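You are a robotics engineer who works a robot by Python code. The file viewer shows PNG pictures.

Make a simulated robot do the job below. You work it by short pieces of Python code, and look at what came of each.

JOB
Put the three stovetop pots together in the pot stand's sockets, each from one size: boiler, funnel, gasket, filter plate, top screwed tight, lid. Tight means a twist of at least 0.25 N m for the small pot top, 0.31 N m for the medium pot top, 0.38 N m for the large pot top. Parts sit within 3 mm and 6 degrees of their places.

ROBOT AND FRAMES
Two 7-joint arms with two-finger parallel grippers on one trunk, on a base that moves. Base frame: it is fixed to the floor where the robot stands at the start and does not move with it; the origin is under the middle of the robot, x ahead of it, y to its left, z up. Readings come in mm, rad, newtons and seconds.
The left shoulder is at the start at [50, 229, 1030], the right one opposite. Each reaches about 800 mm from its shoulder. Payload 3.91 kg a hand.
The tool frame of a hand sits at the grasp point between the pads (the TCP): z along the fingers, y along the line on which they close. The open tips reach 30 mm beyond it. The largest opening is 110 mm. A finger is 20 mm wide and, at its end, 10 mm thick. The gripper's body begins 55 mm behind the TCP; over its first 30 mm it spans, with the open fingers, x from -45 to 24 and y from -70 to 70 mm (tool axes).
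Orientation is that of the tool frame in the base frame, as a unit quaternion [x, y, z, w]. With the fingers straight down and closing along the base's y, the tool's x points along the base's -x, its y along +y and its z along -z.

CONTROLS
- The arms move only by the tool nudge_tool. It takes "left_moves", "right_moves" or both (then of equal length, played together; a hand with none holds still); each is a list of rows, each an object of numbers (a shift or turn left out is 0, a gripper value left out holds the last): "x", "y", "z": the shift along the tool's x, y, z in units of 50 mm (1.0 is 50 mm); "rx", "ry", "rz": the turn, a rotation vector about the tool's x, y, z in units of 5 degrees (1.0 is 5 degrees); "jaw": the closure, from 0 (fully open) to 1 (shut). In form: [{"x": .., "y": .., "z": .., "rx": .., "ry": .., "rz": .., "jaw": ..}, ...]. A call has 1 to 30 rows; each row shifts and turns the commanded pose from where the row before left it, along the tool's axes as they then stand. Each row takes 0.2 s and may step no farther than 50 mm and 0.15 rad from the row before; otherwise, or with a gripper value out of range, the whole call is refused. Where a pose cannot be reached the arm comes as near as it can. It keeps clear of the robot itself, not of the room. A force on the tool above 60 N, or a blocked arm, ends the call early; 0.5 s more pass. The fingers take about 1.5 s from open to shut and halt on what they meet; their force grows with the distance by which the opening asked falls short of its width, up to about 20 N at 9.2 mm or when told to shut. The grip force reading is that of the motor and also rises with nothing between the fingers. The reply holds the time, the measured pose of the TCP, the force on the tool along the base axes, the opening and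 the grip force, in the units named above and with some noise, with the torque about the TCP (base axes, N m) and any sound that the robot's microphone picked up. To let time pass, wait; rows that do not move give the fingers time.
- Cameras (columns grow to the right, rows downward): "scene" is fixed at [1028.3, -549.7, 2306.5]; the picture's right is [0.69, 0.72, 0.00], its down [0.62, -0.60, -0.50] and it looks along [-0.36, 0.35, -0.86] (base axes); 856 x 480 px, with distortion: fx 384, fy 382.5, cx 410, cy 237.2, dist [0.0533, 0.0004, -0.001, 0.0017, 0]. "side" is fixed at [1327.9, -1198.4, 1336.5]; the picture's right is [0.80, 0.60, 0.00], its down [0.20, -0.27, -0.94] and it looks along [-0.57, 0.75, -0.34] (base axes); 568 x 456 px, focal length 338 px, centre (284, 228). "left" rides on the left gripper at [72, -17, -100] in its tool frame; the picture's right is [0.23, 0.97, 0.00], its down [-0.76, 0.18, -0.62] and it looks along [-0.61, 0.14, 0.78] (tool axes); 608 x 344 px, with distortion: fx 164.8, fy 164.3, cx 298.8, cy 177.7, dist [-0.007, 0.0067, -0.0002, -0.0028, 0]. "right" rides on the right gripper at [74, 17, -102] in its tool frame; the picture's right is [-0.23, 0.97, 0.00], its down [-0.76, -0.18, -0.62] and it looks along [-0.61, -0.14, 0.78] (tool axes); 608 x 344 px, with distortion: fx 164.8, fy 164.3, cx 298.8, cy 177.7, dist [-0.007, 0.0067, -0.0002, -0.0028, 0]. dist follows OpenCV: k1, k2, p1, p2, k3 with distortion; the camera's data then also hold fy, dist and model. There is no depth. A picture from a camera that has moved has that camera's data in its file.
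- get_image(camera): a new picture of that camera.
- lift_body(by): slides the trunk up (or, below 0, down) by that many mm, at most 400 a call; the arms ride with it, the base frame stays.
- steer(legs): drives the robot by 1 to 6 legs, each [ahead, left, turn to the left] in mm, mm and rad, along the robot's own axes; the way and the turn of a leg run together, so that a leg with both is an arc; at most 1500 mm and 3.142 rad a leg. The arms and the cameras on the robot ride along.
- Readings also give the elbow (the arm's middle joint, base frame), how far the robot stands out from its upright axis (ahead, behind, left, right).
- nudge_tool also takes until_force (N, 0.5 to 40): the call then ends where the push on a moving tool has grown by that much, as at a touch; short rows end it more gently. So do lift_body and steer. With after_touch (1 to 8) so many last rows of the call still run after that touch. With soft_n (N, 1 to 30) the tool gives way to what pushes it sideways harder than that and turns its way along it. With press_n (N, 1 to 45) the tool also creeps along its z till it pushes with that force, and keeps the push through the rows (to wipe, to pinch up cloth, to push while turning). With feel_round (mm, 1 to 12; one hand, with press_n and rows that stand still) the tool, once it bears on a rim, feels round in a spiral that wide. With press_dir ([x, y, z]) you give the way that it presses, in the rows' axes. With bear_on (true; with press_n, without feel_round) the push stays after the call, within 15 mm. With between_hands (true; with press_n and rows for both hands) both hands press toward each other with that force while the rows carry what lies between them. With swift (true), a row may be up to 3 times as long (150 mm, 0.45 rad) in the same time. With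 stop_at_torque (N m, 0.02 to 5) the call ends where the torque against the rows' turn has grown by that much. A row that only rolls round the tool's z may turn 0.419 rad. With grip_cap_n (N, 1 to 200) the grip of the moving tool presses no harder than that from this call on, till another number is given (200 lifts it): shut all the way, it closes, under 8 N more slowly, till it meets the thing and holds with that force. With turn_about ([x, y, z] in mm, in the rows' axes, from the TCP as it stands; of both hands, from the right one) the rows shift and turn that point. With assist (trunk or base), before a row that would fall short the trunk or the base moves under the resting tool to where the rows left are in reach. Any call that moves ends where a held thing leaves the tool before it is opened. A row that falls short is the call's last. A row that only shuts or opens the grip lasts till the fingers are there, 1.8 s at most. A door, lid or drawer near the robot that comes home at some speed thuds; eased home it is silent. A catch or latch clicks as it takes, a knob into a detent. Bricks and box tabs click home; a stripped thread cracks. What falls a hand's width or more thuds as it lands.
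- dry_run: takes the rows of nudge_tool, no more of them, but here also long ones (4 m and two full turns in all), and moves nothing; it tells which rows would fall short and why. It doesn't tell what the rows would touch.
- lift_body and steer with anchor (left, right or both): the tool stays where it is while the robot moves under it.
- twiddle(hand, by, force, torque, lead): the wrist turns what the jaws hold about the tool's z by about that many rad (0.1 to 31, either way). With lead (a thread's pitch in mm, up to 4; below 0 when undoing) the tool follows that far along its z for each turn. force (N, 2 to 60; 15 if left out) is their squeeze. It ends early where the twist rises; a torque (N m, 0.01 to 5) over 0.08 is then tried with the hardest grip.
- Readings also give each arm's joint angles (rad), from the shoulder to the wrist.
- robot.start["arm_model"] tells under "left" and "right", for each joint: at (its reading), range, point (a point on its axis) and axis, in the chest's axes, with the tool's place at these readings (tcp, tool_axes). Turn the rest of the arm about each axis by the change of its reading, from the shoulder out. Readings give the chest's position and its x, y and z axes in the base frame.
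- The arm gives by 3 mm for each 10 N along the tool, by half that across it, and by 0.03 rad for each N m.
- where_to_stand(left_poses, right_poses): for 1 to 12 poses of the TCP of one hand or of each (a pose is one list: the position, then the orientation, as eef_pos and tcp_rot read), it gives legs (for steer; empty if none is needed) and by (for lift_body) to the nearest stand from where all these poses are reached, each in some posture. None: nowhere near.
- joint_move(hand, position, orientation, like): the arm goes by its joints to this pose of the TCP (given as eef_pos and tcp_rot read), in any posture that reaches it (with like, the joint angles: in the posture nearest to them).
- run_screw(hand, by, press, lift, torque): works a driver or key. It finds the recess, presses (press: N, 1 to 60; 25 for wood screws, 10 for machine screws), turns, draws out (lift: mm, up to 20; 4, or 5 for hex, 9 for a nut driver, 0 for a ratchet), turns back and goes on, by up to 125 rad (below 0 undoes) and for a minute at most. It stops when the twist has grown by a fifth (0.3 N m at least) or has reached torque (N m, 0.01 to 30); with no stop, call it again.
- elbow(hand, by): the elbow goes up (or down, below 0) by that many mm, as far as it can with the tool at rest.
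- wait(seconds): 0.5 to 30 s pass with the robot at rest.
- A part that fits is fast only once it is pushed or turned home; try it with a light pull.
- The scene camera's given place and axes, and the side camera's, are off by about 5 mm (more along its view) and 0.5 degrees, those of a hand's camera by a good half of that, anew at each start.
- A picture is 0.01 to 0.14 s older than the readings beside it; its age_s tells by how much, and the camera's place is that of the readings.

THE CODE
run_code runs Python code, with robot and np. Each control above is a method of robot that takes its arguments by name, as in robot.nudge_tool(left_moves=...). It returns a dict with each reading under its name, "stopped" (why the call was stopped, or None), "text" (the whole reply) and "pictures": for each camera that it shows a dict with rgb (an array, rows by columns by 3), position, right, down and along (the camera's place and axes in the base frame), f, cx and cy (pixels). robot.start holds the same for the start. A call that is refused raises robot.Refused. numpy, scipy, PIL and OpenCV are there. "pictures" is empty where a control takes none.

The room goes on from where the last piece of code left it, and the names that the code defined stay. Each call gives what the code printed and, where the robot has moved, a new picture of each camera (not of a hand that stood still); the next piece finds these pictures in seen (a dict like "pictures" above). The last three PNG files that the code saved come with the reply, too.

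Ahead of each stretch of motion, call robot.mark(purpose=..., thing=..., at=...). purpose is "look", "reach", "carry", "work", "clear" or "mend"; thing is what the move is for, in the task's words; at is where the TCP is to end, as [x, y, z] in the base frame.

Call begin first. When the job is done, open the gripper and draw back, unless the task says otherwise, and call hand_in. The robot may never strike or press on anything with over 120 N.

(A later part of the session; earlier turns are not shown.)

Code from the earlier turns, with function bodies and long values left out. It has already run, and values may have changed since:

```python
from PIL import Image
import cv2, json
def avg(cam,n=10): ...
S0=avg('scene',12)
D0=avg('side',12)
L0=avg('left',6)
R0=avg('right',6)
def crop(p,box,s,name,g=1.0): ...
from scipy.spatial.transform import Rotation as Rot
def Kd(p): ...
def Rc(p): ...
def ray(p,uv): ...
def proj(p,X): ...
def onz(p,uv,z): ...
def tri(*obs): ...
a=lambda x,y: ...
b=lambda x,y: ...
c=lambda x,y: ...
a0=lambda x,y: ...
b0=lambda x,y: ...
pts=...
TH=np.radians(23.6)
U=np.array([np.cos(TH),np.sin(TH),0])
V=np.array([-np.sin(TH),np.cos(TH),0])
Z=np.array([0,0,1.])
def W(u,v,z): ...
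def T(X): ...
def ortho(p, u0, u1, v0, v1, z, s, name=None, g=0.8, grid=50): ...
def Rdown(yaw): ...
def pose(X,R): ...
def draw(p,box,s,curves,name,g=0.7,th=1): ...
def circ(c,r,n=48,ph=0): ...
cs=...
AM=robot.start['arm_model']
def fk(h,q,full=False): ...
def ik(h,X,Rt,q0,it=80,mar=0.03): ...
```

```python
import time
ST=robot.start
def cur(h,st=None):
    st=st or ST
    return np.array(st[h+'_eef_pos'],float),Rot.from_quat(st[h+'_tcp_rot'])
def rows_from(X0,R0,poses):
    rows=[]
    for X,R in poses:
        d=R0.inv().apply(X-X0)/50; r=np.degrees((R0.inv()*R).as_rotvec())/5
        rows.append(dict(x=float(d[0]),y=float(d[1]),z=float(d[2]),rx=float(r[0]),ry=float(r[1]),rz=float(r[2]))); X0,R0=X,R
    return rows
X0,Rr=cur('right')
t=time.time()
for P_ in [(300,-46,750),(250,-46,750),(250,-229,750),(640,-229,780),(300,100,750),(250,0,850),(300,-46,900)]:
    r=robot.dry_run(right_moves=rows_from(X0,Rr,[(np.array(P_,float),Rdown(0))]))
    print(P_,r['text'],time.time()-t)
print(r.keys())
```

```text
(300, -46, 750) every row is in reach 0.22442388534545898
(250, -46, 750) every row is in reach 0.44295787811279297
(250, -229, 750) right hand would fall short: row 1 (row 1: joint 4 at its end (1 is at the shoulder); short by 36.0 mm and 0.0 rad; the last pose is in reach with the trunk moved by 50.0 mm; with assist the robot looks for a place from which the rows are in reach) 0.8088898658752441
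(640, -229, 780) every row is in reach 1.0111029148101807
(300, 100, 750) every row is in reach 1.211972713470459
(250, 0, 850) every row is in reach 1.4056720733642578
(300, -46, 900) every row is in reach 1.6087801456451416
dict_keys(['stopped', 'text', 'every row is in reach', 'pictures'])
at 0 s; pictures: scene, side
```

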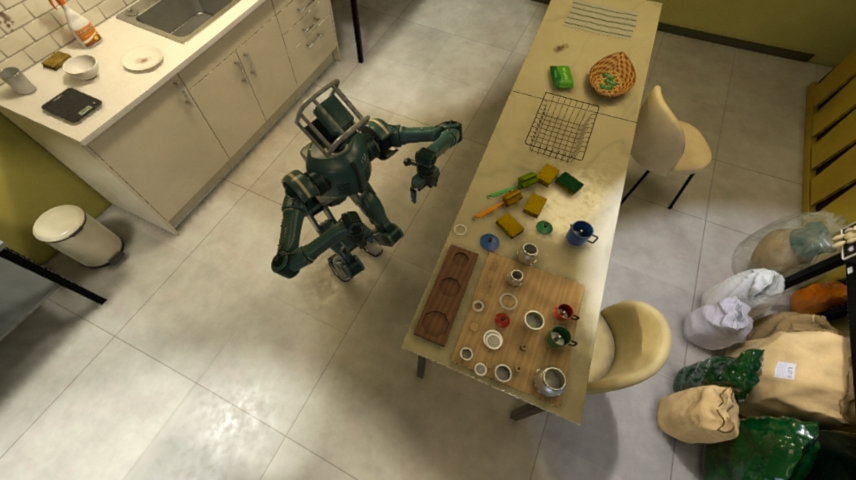

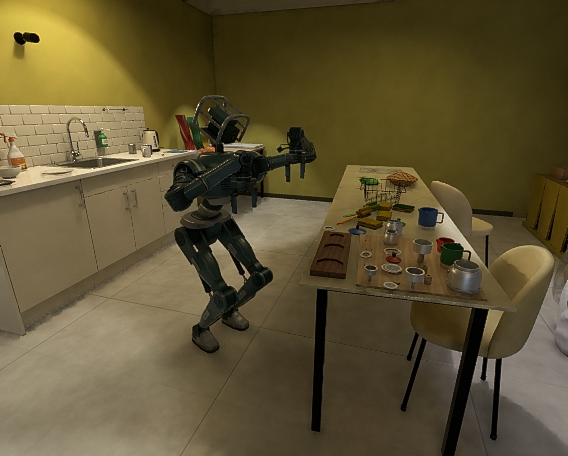

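```python
for z in (700,850):
    print('z',z); ys=list(range(200,-601,-80)); print('    ',*['%5d'%y for y in ys])
    for x in (640,600,500,300,260,220,180):
        s=''
        for y in ys:
            r=robot.dry_run(right_moves=rows_from(X0,Rr,[(np.array((400,min(y,0),z),float),Rdown(0)),(np.array((x,y,z),float),Rdown(0))]))
            t_=r['text']; k='ok' if 'every row' in t_ else ('j'+t_.split('joint ')[1][0] if 'joint ' in t_ else ('self' if 'itself' in t_ or 'body' in t_ else 'x'))
            s+='%6s'%k
        print(x,s)
print(T(onz(D0,(316,431),0)),T(onz(S0,(420,376),0)),T(onz(S0,(513,416),0)))
crop(L0,(0,0,608,344),2.2,'a.png',0.7); crop(R0,(0,0,608,344),2.2,'b.png',0.7)
```

```text
z 700
       200   120    40   -40  -120  -200  -280  -360  -440  -520  -600
640     j2    j2     x     x     x    ok    j7    j7    j7    j7    j7
600     j2    j2    j2    ok    ok    ok    ok    ok    j7    j7    j7
500     j2    ok    ok    ok    ok    ok    ok    ok    ok    j7    j7
300     ok    ok    ok    ok    ok    ok    ok    ok    ok    j7    j7
260     ok    ok    ok    ok    ok    ok    ok    ok    ok    j7    j7
220     ok    ok    ok    ok    ok    j4    ok    ok    ok    j7    j7
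180   self  self  self  self  self    j4    j4    ok    ok    j7    j7
z 850
       200   120    40   -40  -120  -200  -280  -360  -440  -520  -600
640     j2    j2     x     x    ok    ok    ok    j7    j7    j7    j7
600     j2    j2    ok    ok    ok    ok    ok    ok    j7    j7    j7
500     j2    ok    ok    ok    ok    ok    ok    ok    ok    j7    j7
300      x     x    ok    ok    ok    ok    ok    ok    ok    ok    j7
260      x    ok    ok    ok    ok    j4    j4    ok    ok    j7    j7
220      x  self  self  self    j4    j4    j4    j4    ok    j7    j7
180      x  self  self  self    j4    j4    j4    j4    ok    j7    j7
[ 620.35 -531.44    0.  ] [ 612.95 -505.49    0.  ] [1150.55 -499.98    0.  ]
at 0 s; pictures: scene, side, a.png, b.png
```

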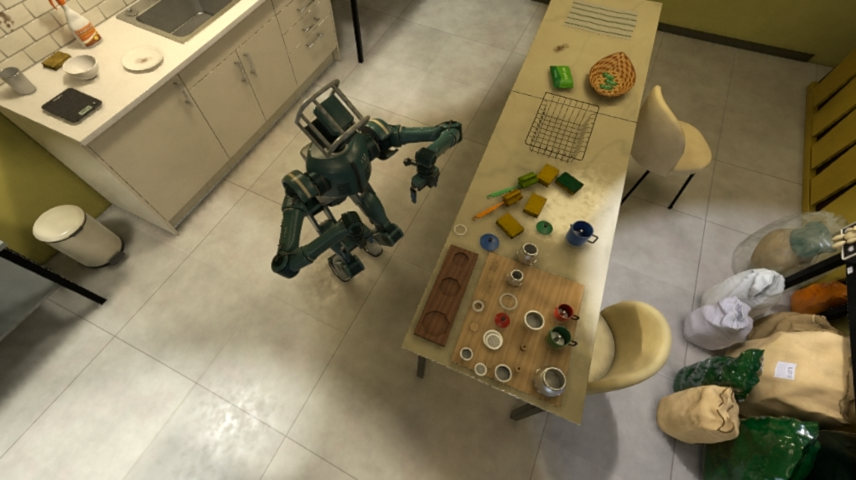

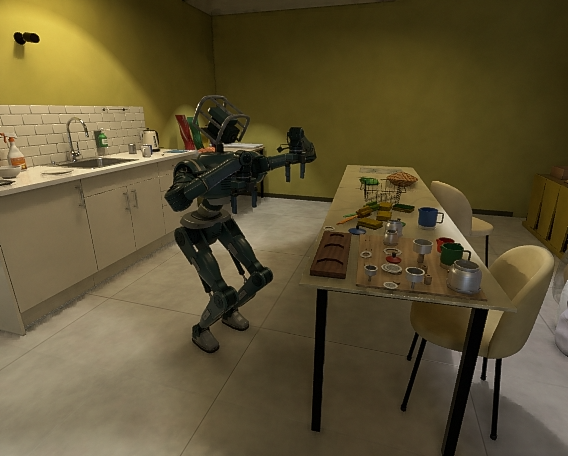

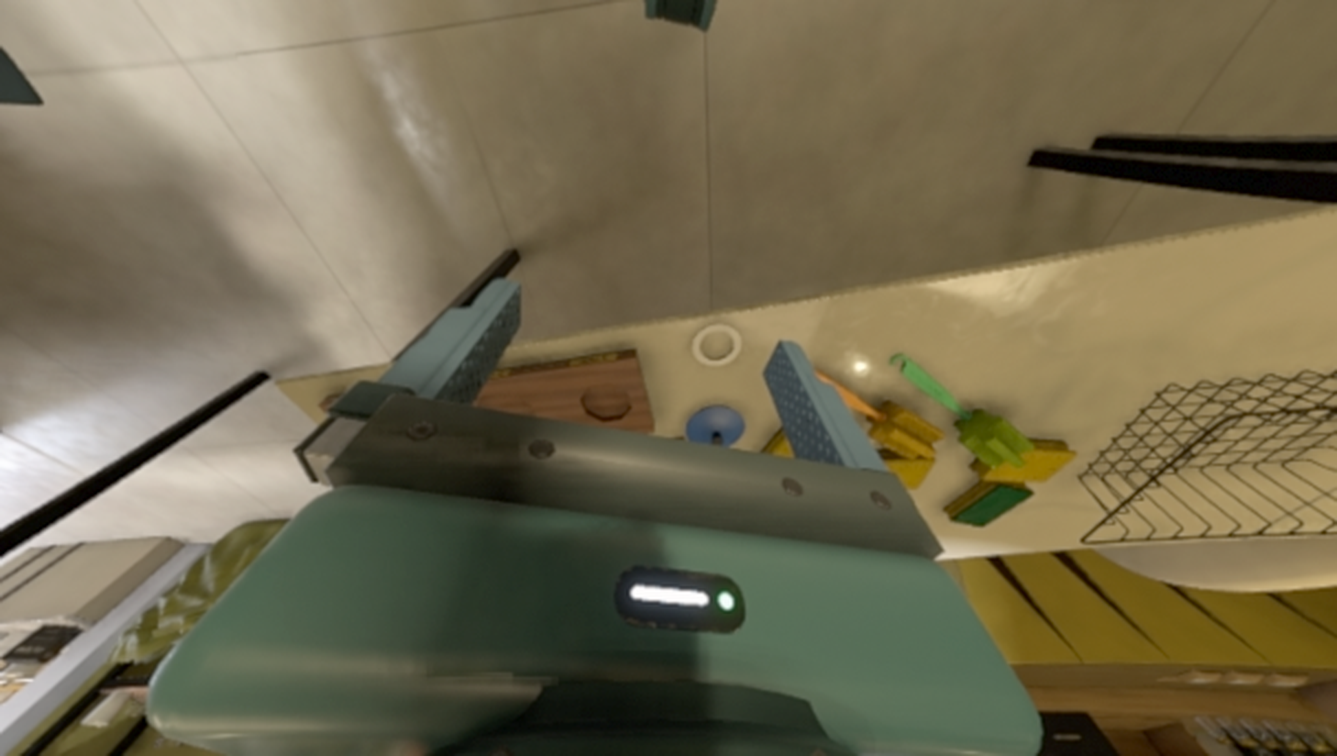

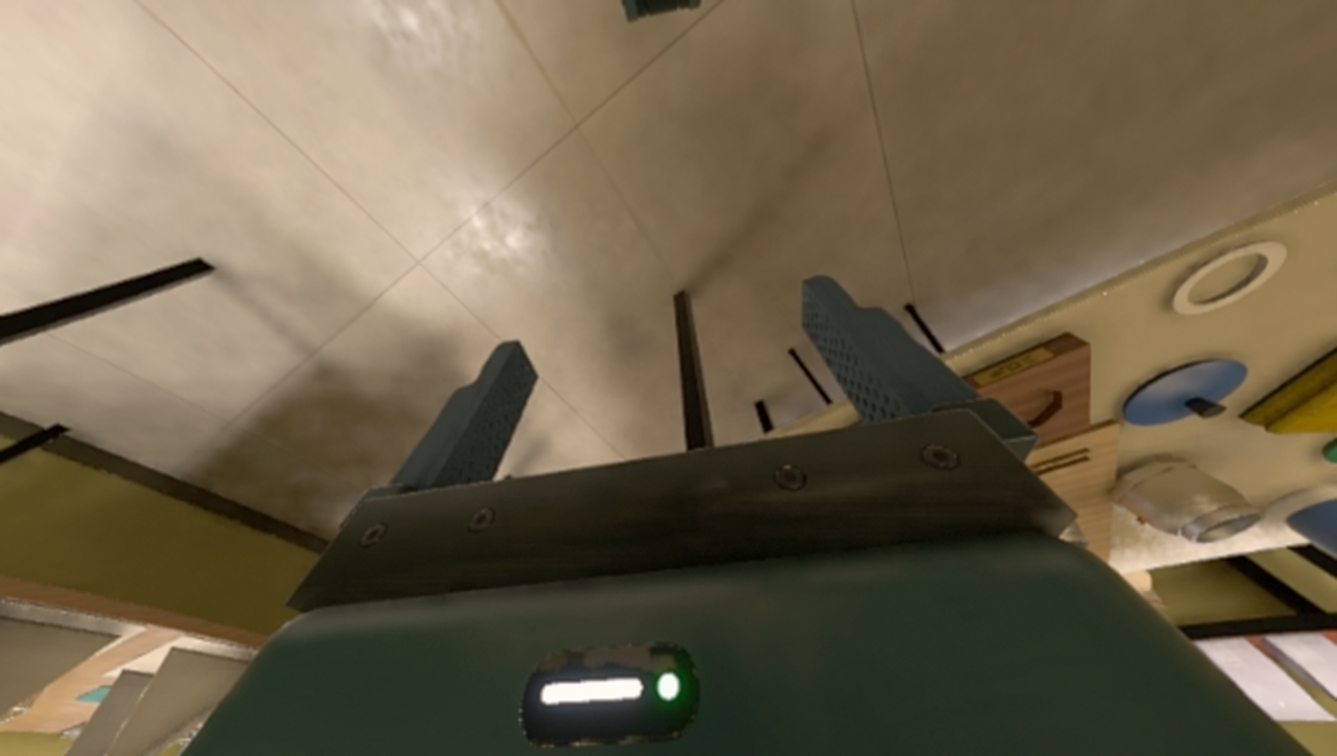

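```python
rs=[robot.get_image(camera='left') for i in range(12)]
print(rs[0]['text']); 
for k in ['left_eef_pos','left_tcp_rot','left_ft_force','left_moment','chest position','robot x, y, heading']:
    if k in rs[0]: A=np.array([r[k] for r in rs]); print(k,np.round(A.mean(0),4).tolist(),np.round(A.std(0),4).tolist())
A=np.array([r['pictures']['left']['position'] for r in rs]); print(A.mean(0),A.std(0))
A=np.array([r['pictures']['left']['along'] for r in rs]); print(A.mean(0).tolist(),A.std(0).tolist())
print(np.std([r['pictures']['left']['rgb'].astype(float) for r in rs],0).mean())
```

```text
taken
[ 315.8  140.9 1137.3] [0. 0. 0.]
[0.6071, 0.14260000000000003, -0.7816] [0.0, 2.7755575615628914e-17, 0.0]
3.515127386057439
at 0 s; pictures: none, as the robot has not moved
```

```python
LOG=[]
def upd(r,show=True,h=None):
    global ST
    ST=r; LOG.append({k:v for k,v in r.items() if k!='pictures'})
    if show:
        s='t=%.1f stop=%s'%(r['time'],r['stopped'])
        for hh in ([h] if h else ['left','right']):
            X,R=cur(hh,r); s+='\n %s uvz=%s yaw=%.1f tilt=%s F=%s M=%s open=%.1f grip=%.1f q=%s'%(hh,T(X),yawof(R),np.degrees(T(R.apply([0,0,1]))[:2]),T(r[hh+'_ft_force']),T(r[hh+'_moment']),r[hh+'_opening'],r[hh+'_grip_force'],np.array(r[hh+'_joint angles']))
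        known=('time','left_','right_','trunk travel','robot x','stands out','chest ')
        extra=[l for l in r['text'].split('\n') if not l.startswith(known)]
        print(s,*extra,sep='\n ')
    return r
def yawof(R):
    x=-R.apply([1,0,0]); return (np.degrees(np.arctan2(x[1],x[0])-TH)+180)%360-180
def RY(deg): return Rdown(TH+np.radians(deg))
def basepose():
    c=np.array(ST['chest position']); ax=np.array(ST['chest axes'])[0]
    return c,ST['robot x, y, heading'][2]
def leg_to(u,v,phi):
    c,hd=basepose(); d=(W(u,v,0)-c)[:2]; th=TH+np.radians(phi)-hd
    d=np.array([[np.cos(hd),np.sin(hd)],[-np.sin(hd),np.cos(hd)]])@d
    if abs(th)>1e-4:
        Vm=np.array([[np.sin(th),-(1-np.cos(th))],[1-np.cos(th),np.sin(th)]])/th; d=np.linalg.solve(Vm,d)
    return [float(d[0]),float(d[1]),float(th)]
def mark(p,t,X): robot.mark(purpose=p,thing=t,at=[float(x) for x in X])
def pb(): c,hd=basepose(); print('base',T(c),np.degrees(hd-TH))
mark('reach','small boiler',W(880,-106,880))
upd(robot.lift_body(by=120))
lg=leg_to(335,-190,0); print(lg)
upd(robot.steer(legs=[lg])); pb(); print(ST['text'])
```

```text
t=2.1 stop=None
 left uvz=[ 417.5   -11.29 1156.6 ] yaw=-23.6 tilt=[0. 0.] F=[-0.01 -0.76  0.  ] M=[0.   0.01 0.02] open=109.9 grip=0.1 q=[ 1.84  0.69 -1.24  1.85 -1.2   1.98 -1.86]
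 right uvz=[ 261.56 -324.01 1079.7 ] yaw=-23.6 tilt=[ 0.11 -0.05] F=[ 0.42  0.47 -0.2 ] M=[ 0.01 -0.02  0.  ] open=109.9 grip=0.0 q=[ 1.48  0.83 -1.03  2.08 -1.38  2.01 -1.86]
[368.5087076415108, -117.40027988633723, 0.4108977034706618]
t=4.8 stop=None
 left uvz=[ 719.38  -29.69 1159.3 ] yaw=0.2 tilt=[-0.11  0.02] F=[-0.54  0.02  0.  ] M=[0.01 0.01 0.04] open=109.9 grip=0.1 q=[ 1.84  0.69 -1.24  1.85 -1.2   1.98 -1.86]
 right uvz=[ 703.56 -376.89 1080.4 ] yaw=0.3 tilt=[-0.02 -0.11] F=[-0.33 -0.51 -0.6 ] M=[ 0.01 -0.    0.  ] open=109.9 grip=0.1 q=[ 1.49  0.83 -1.03  2.08 -1.38  2.01 -1.86]
base [ 333.57 -185.67 1148.6 ] 0.23504427744224377
time: 4.8
left_eef_pos: [671.1, 260.8, 1159.3]
left_tcp_rot: [-0.206, 0.979, 0.0, -0.001]
left_ft_force: [-0.5, -0.2, 0.0]
left_moment: [0.01, 0.01, 0.04]
left_opening: 109.9
left_grip_force: 0.1
left_joint angles: [1.845, 0.689, -1.243, 1.854, -1.201, 1.977, -1.862]
left_elbow: [481.2, 458.7, 1223.8]
right_eef_pos: [795.6, -63.7, 1080.4]
right_tcp_rot: [-0.207, 0.978, -0.001, 0.0]
right_ft_force: [-0.1, -0.6, -0.6]
right_moment: [0.01, 0.0, 0.0]
right_opening: 109.9
right_grip_force: 0.1
right_joint angles: [1.485, 0.826, -1.035, 2.079, -1.382, 2.011, -1.862]
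right_elbow: [807.8, -335.3, 1141.4]
trunk travel left (down, up): [-369.0, 134.0]
robot x, y, heading: [380.1, -39.3, 0.416]
stands out: [432.0, 295.0, 478.0, 514.0]
chest position: [380.0, -36.6, 1148.6]
chest axes: [[0.9152, 0.403, -0.0002], [-0.403, 0.9152, 0.0001], [0.0002, 0.0, 1.0]]
at 5 s; pictures: scene, right, left, side
```

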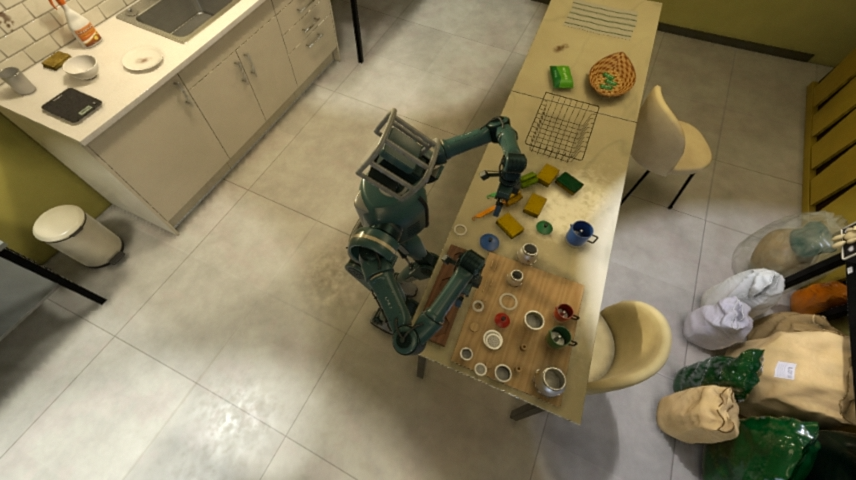

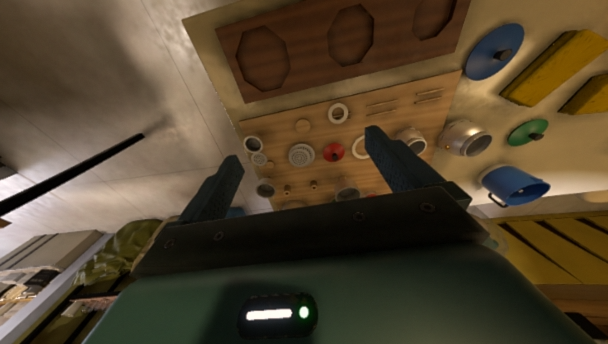

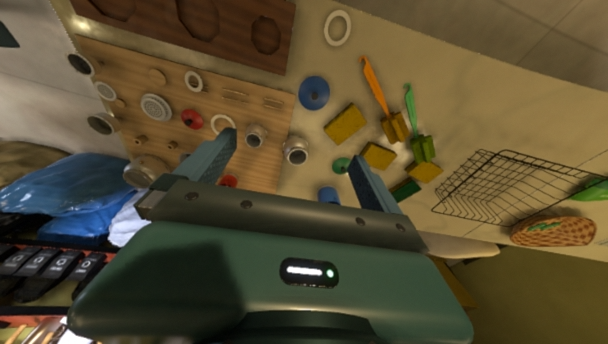

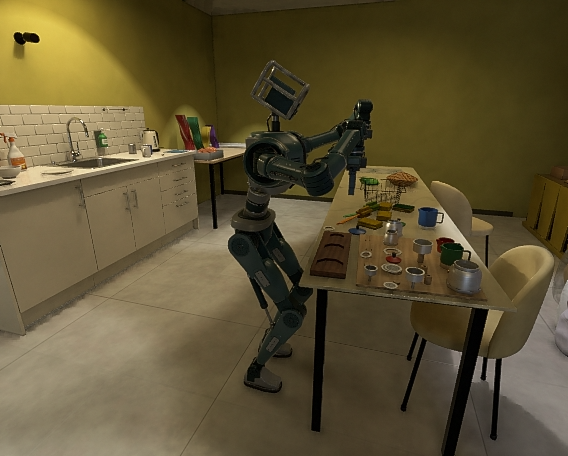

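```python
VIEWS={}
def snap(h,name,n=6):
    p=avg(h,n); X,R=cur(h); p['X']=X; p['R']=R; p['h']=h; p['open']=ST[h+'_opening']; VIEWS[name]=p; return p
L1=snap('left','L1'); R1=snap('right','R1')
for p in (L1,R1):
    print(p['R'].inv().apply(p['position']-p['X']), np.round(p['R'].inv().apply(Rc(p)),4).tolist())
for h,p in (('left',L0),('right',R0)):
    X,R=cur(h,robot.start); print(R.inv().apply(p['position']-X), np.round(R.inv().apply(Rc(p)),4).tolist())
for l in [robot.start]+LOG:
    for h in ('left','right'):
        x,R=fk(h,l[h+'_joint angles']); print(h,np.array(l['chest axes']).T@x+l['chest position']-l[h+'_eef_pos'])
ortho(R1,540,720,-520,-20,757,2.8,'a.png',0.6,0); ortho(R1,720,1020,-560,60,747,2.4,'b.png',0.7,0); ortho(L1,520,1000,-400,260,747,2,'c.png',0.7,0);
```

```text
[ 71.07 -13.77 -98.67] [[0.2292, 0.9734, 0.0025], [-0.7589, 0.1802, -0.6258], [-0.6096, 0.1414, 0.7801]]
[  72.63   17.42 -103.4 ] [[-0.2277, 0.9737, -0.0018], [-0.7607, -0.1792, -0.6239], [-0.6079, -0.1407, 0.7815]]
[ 70.5 -15.3 -98.8] [[0.2276, 0.9738, -0.001], [-0.7612, 0.1773, -0.6238], [-0.6071, 0.1426, 0.7816]]
[  71.09   17.8  -102.64] [[-0.2276, 0.9738, -0.0004], [-0.7628, -0.1786, -0.6215], [-0.6052, -0.1411, 0.7834]]
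left [ 0.56 -0.07 -0.52]
right [ 1.17 -0.32 -0.82]
left [ 0.68 -2.15  0.25]
right [ 1.1  -1.01  0.26]
left [ 0.23  1.03 -1.1 ]
right [-0.16 -0.38  0.16]
at 5 s; pictures: a.png, b.png, c.png
```

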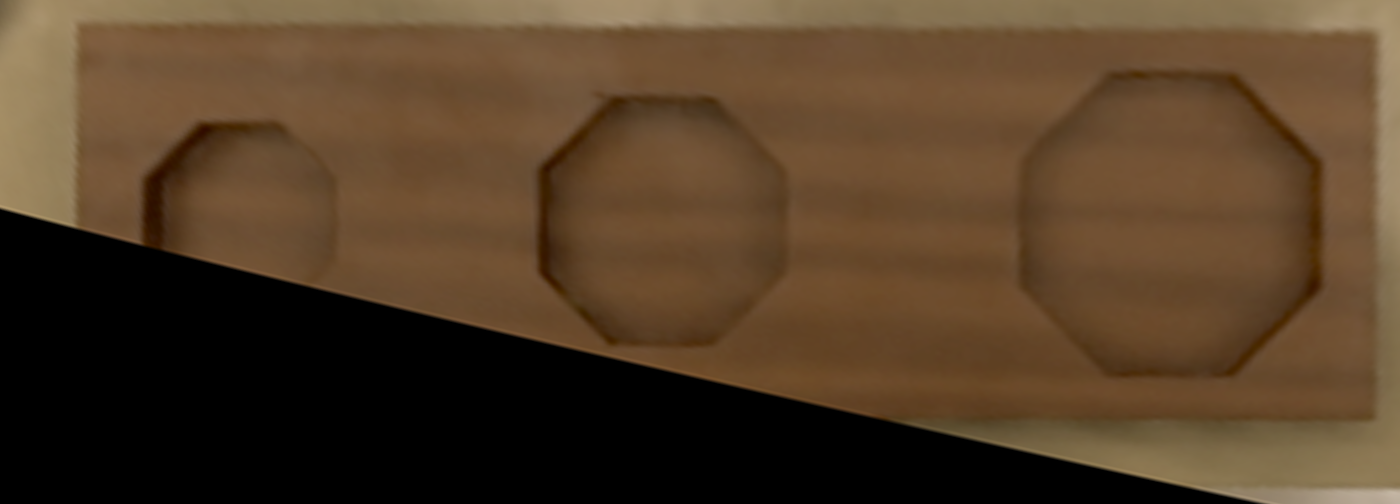

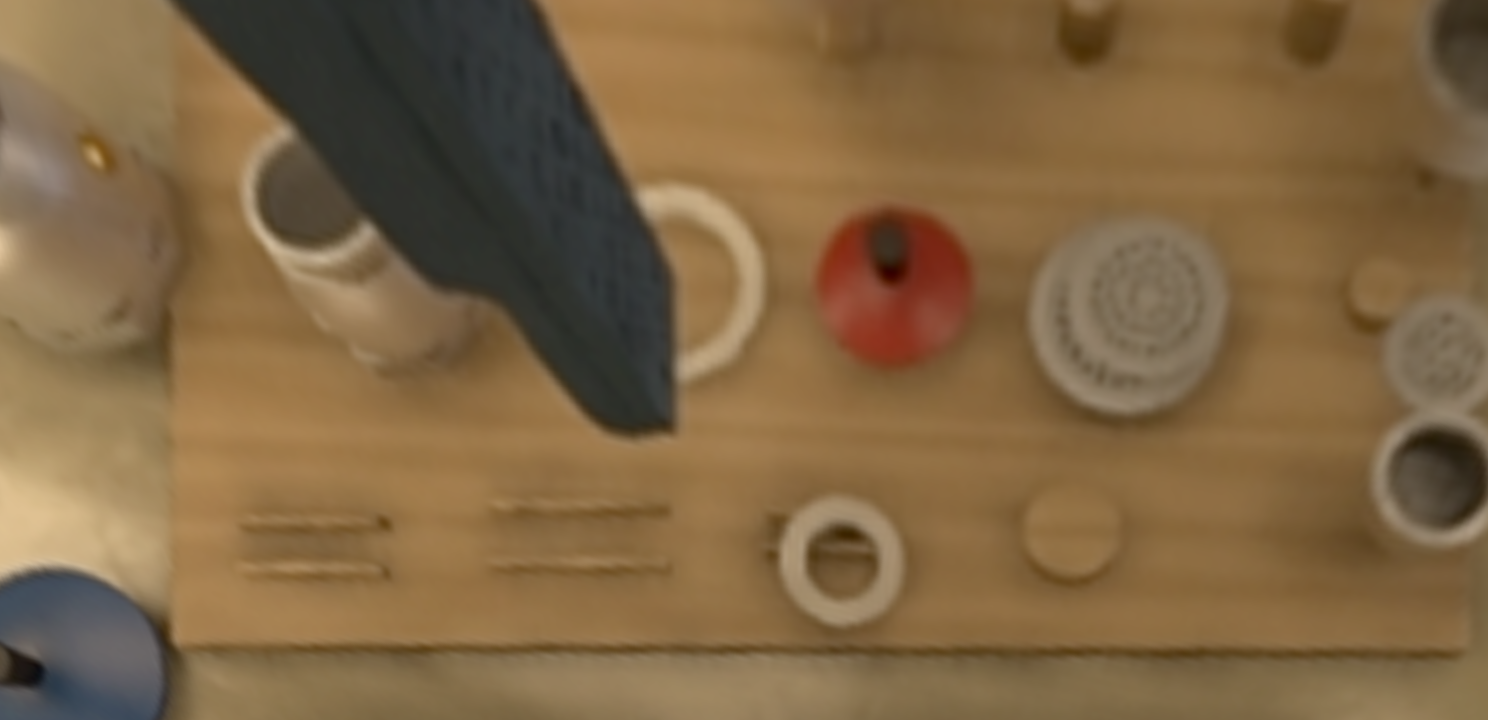

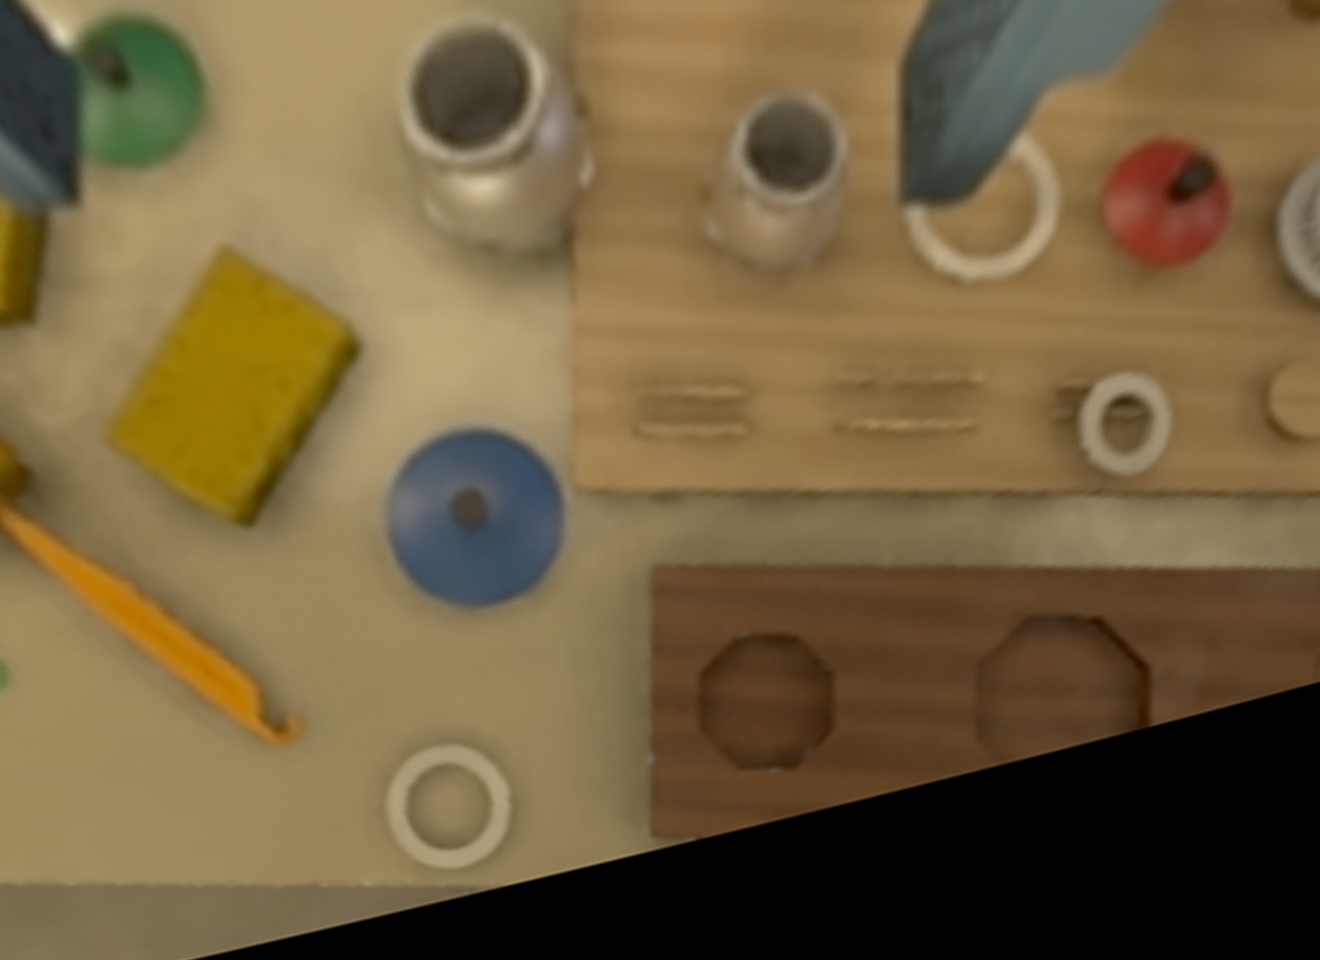

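```python
for Lp,Rp in ((L0,R0),(L1,R1)):
    d=Lp['position']-Rp['position']; print(d,np.linalg.norm(d[:2]), Rc(Lp)@d, np.degrees(Rot.from_matrix(Rc(Lp)@Rc(Rp).T).as_rotvec()))
from scipy.spatial.transform import Slerp
def densify(X0,R0,wps,rad=40):
    P_=[np.array(X0,float)]+[np.array(w[0],float) for w in wps]; Rs=[R0]+[w[1] for w in wps]
    # corner-rounded polyline in (xyz, segment parameter)
    Q=[np.r_[p,i] for i,p in enumerate(P_)]; out=[Q[0]]
    for i in range(1,len(Q)-1):
        l0=np.linalg.norm(P_[i]-P_[i-1]); l1=np.linalg.norm(P_[i+1]-P_[i]); r=wps[i-1][2] if len(wps[i-1])>2 else rad
        f0=min(r/max(l0,1e-6),0.5 if i>1 else 0.9); f1=min(r/max(l1,1e-6),0.5 if i<len(Q)-2 else 0.9)
        A=Q[i]+(Q[i-1]-Q[i])*f0; B=Q[i]+(Q[i+1]-Q[i])*f1
        for t in np.linspace(0,1,30)[1:]: out.append(out[-1]*0+ (seg0:=out[-1]) ) if False else None
        s0=out[-1]
        for t in np.linspace(0,1,40)[1:]: out.append(s0+(A-s0)*t)
        for t in np.linspace(0,1,30)[1:]: out.append((1-t)**2*A+2*t*(1-t)*Q[i]+t*t*B)
    s0=out[-1]
    for t in np.linspace(0,1,40)[1:]: out.append(s0+(Q[-1]-s0)*t)
    out=np.array(out); sl=Slerp(range(len(Rs)),Rot.concatenate(Rs))
    return out,sl
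def plan(X0,R0,wps,v=200,rad=40,n=None,w=0.6):
    out,sl=densify(X0,R0,wps,rad)
    RR=sl(np.clip(out[:,3],0,len(wps)))
    dt=np.maximum(np.linalg.norm(np.diff(out[:,:3],axis=0),axis=1)/v,(RR[:-1].inv()*RR[1:]).magnitude()/w)
    s=np.r_[0,np.cumsum(dt+1e-9)]
    if n is None: n=max(2,int(np.ceil(s[-1]/0.2+1.5)))
    wt=np.ones(n)
    if n>=5: wt[0]=0.5; wt[-2]=0.7; wt[-1]=0.3
    elif n>=3: wt[0]=0.7; wt[-1]=0.5
    ss=np.cumsum(wt)/wt.sum()*s[-1]
    Q=np.stack([np.interp(ss,s,out[:,k]) for k in range(4)],1)
    return [(q[:3],sl(min(q[3],len(wps)))) for q in Q]
CMD={}
def resync(h,show=False):
    X,R=cur(h); CMD[h]=(X,R)
def jawv(w): return float(np.clip(1-w/110.,0,1))
def move(left=None,right=None,jl=None,jr=None,v=200,rad=40,dry=False,show=True,jfrom=0,w=0.6,**kw):
    sp={h:wp for h,wp in (('left',left),('right',right)) if wp is not None}
    n=max(len(plan(*CMD[h],wp,v,rad,w=w)) for h,wp in sp.items())
    ps={h:plan(*CMD[h],wp,v,rad,n,w=w) for h,wp in sp.items()}
    rows={h:rows_from(*CMD[h],ps[h]) for h in sp}
    for h,j in (('left',jl),('right',jr)):
        if j is not None: rows[h][min(jfrom,n-1)]['jaw']=jawv(j)
    d=robot.dry_run(**{h+'_moves':rows[h][:30] for h in sp})
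    if dry or 'every row' not in d['text']:
        print('DRY',n,d['text'])
        if not dry: raise RuntimeError('not in reach')
        return
    for i in range(0,n,30):
        r=robot.nudge_tool(**{h+'_moves':rows[h][i:i+30] for h in sp},**kw)
        upd(r,show,None if len(sp)>1 else list(sp)[0])
        if r['stopped']:
            for h in sp: resync(h)
            return r
    for h in sp:
        CMD[h]=ps[h][-1]
        if show: print('  err',h,T(cur(h)[0]-CMD[h][0]))
    return r
# start estimates: mean of reading and joint model
for h in ('left','right'):
    x,R=fk(h,np.mean([l[h+'_joint angles'] for l in [robot.start]+LOG],0)); A=np.array(ST['chest axes']).T
    Xm=A@x+ST['chest position']; print(h,T(Xm),T(cur(h)[0]))
    CMD[h]=((Xm+cur(h)[0])/2,RY(0.23))
mark('reach','small boiler',W(882,-106,880))
move(left=[(W(882,-106,880),RY(0))],jl=80)
L2=snap('left','L2'); crop(L2,(150,0,470,230),4,'a.png',0.8)
```

```text
[ 18.8 315.2  73.5] 315.7601621484256 [302.74 116.04  -1.09] [  0.03 -16.4   20.57]
[-110.3  296.6   74.3] 316.44533493164346 [303.11 117.36  -1.96] [  0.06 -16.33  20.58]
left [ 719.99  -28.85 1157.46] [ 719.38  -29.69 1159.3 ]
right [ 703.52 -377.13 1080.1 ] [ 703.56 -376.89 1080.4 ]
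t=7.3 stop=None
 left uvz=[ 883.5  -104.88  880.3 ] yaw=0.2 tilt=[-0.2   0.16] F=[ 0.08  0.18 -0.1 ] M=[-0.01 -0.02 -0.04] open=79.6 grip=0.0 q=[ 1.48  0.29 -1.7   1.19 -1.59  1.4  -2.24]
 left joints allow a turn about the tool's z of: [0.698, -5.236]
  err left [1.5  1.12 0.3 ]
at 7 s; pictures: scene, left, side, a.png
```

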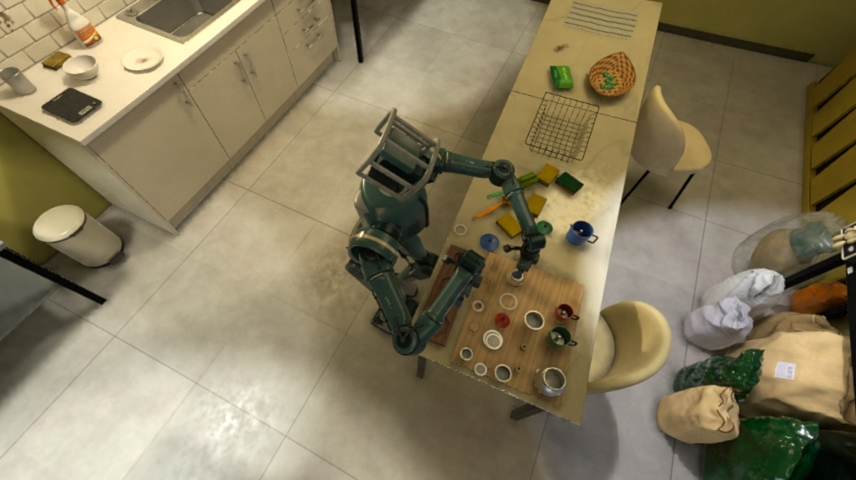

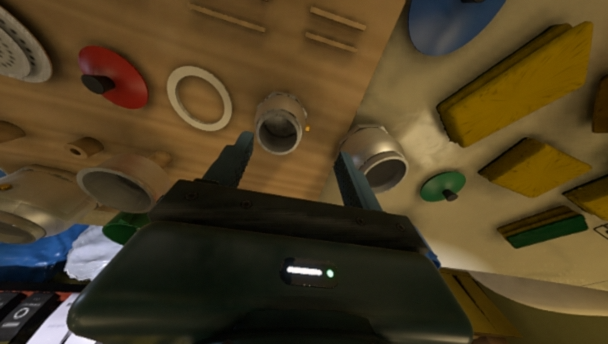

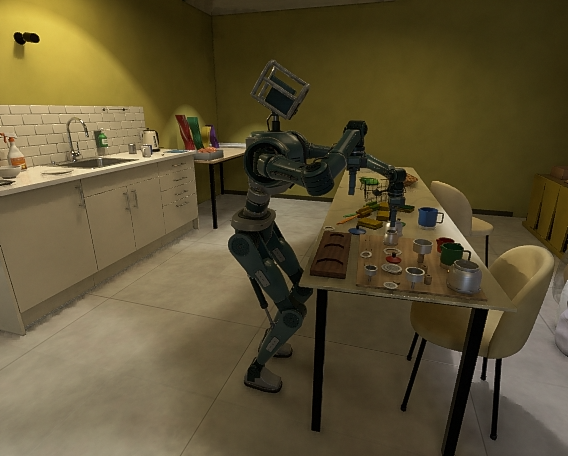

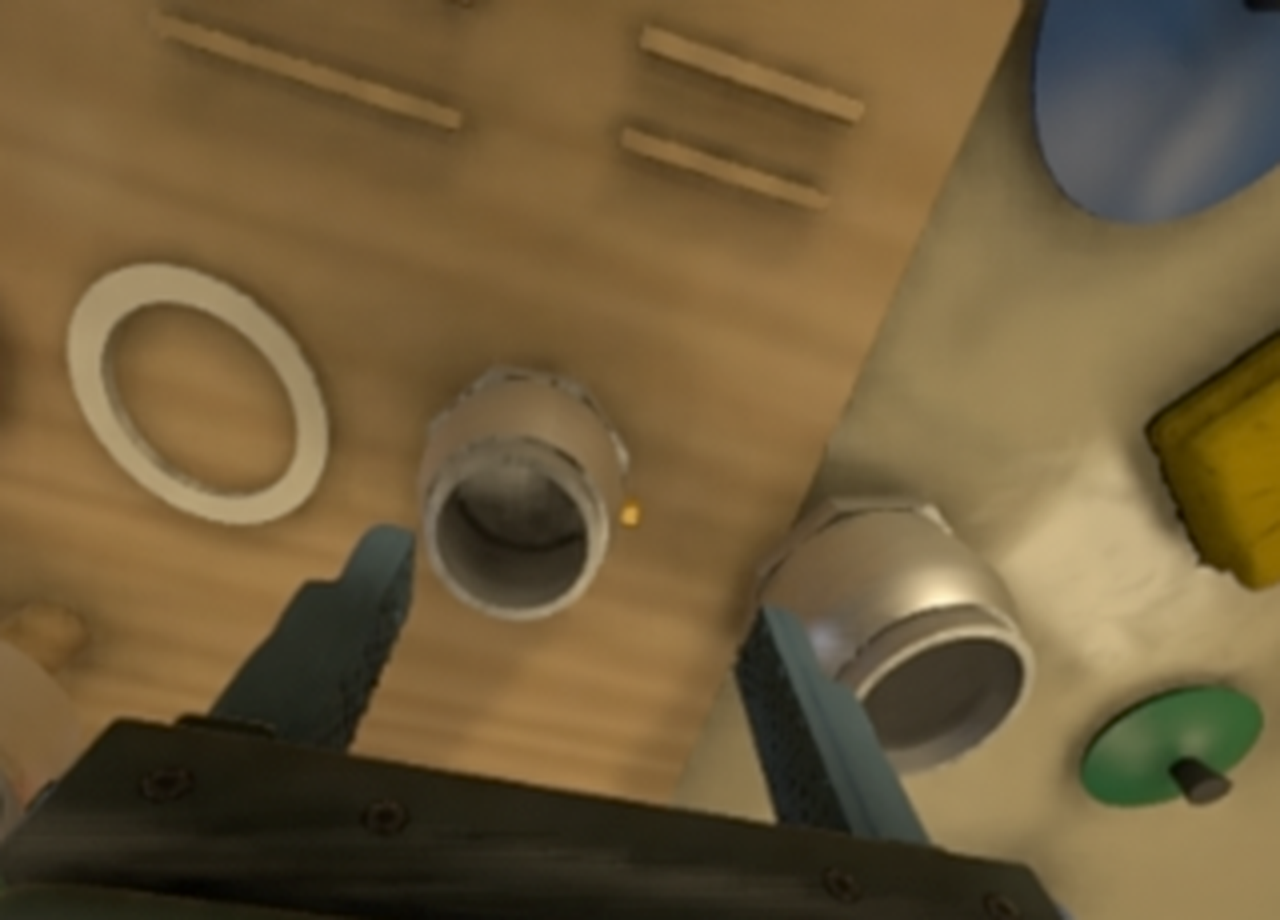

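```python
def orthon(M):
    u_,s_,v_=np.linalg.svd(M); return u_@v_
MNT={'left':[np.array([72,-17,-100.]),orthon(np.array([[0.2276,0.9738,0],[-0.7612,0.178,-0.6238],[-0.6075,0.142,0.7815]]))],
     'right':[np.array([74,17,-102.]),orthon(np.array([[-0.2276,0.9738,0],[-0.7612,-0.178,-0.6238],[-0.6075,-0.142,0.7815]]))]}
def toolcam(p,h=None,m=None):
    q=dict(p); t_,M=m or MNT[h or p['h']]; q['position']=t_; q['right'],q['down'],q['along']=M; return q
def fingers(w):
    cs=[]
    for s in (-1,1):
        y=s*w/2
        cs.append(np.array([[x,y,30] for x in np.linspace(-10,10,9)]+[[x,y,z] for x in(-10,10) for z in np.linspace(-50,30,17)]+[[10,y+s*k,30] for k in (2.5,5,7.5,10)]))
    return cs
for h,p in (('left',L0),('right',R0)):
    X,R=cur(h,robot.start); p.update(X=X,R=R,h=h,open=109.9); VIEWS[h[0].upper()+'0']=p
print(L2['R'].inv().apply(L2['position']-L2['X']))
ims=[draw(toolcam(p),bx,8,fingers(p['open']),None,0.6) for p,bx in ((L1,(185,115,255,190)),(L1,(335,140,405,215)),(L2,(195,120,265,195)),(L2,(320,140,390,215)))]
Image.fromarray(np.vstack([np.hstack(ims[:2]),np.hstack(ims[2:])])).save('a.png')
ims=[draw(toolcam(p),bx,8,fingers(p['open']),None,0.6) for p,bx in ((R0,(185,140,255,215)),(R0,(350,115,420,190)))]
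Image.fromarray(np.hstack(ims)).save('b.png')
ortho(L2,835,935,-155,-55,745,9,'c.png',0.8,0);
```

```text
[ 71.83 -13.92 -98.29]
at 7 s; pictures: a.png, b.png, c.png
```

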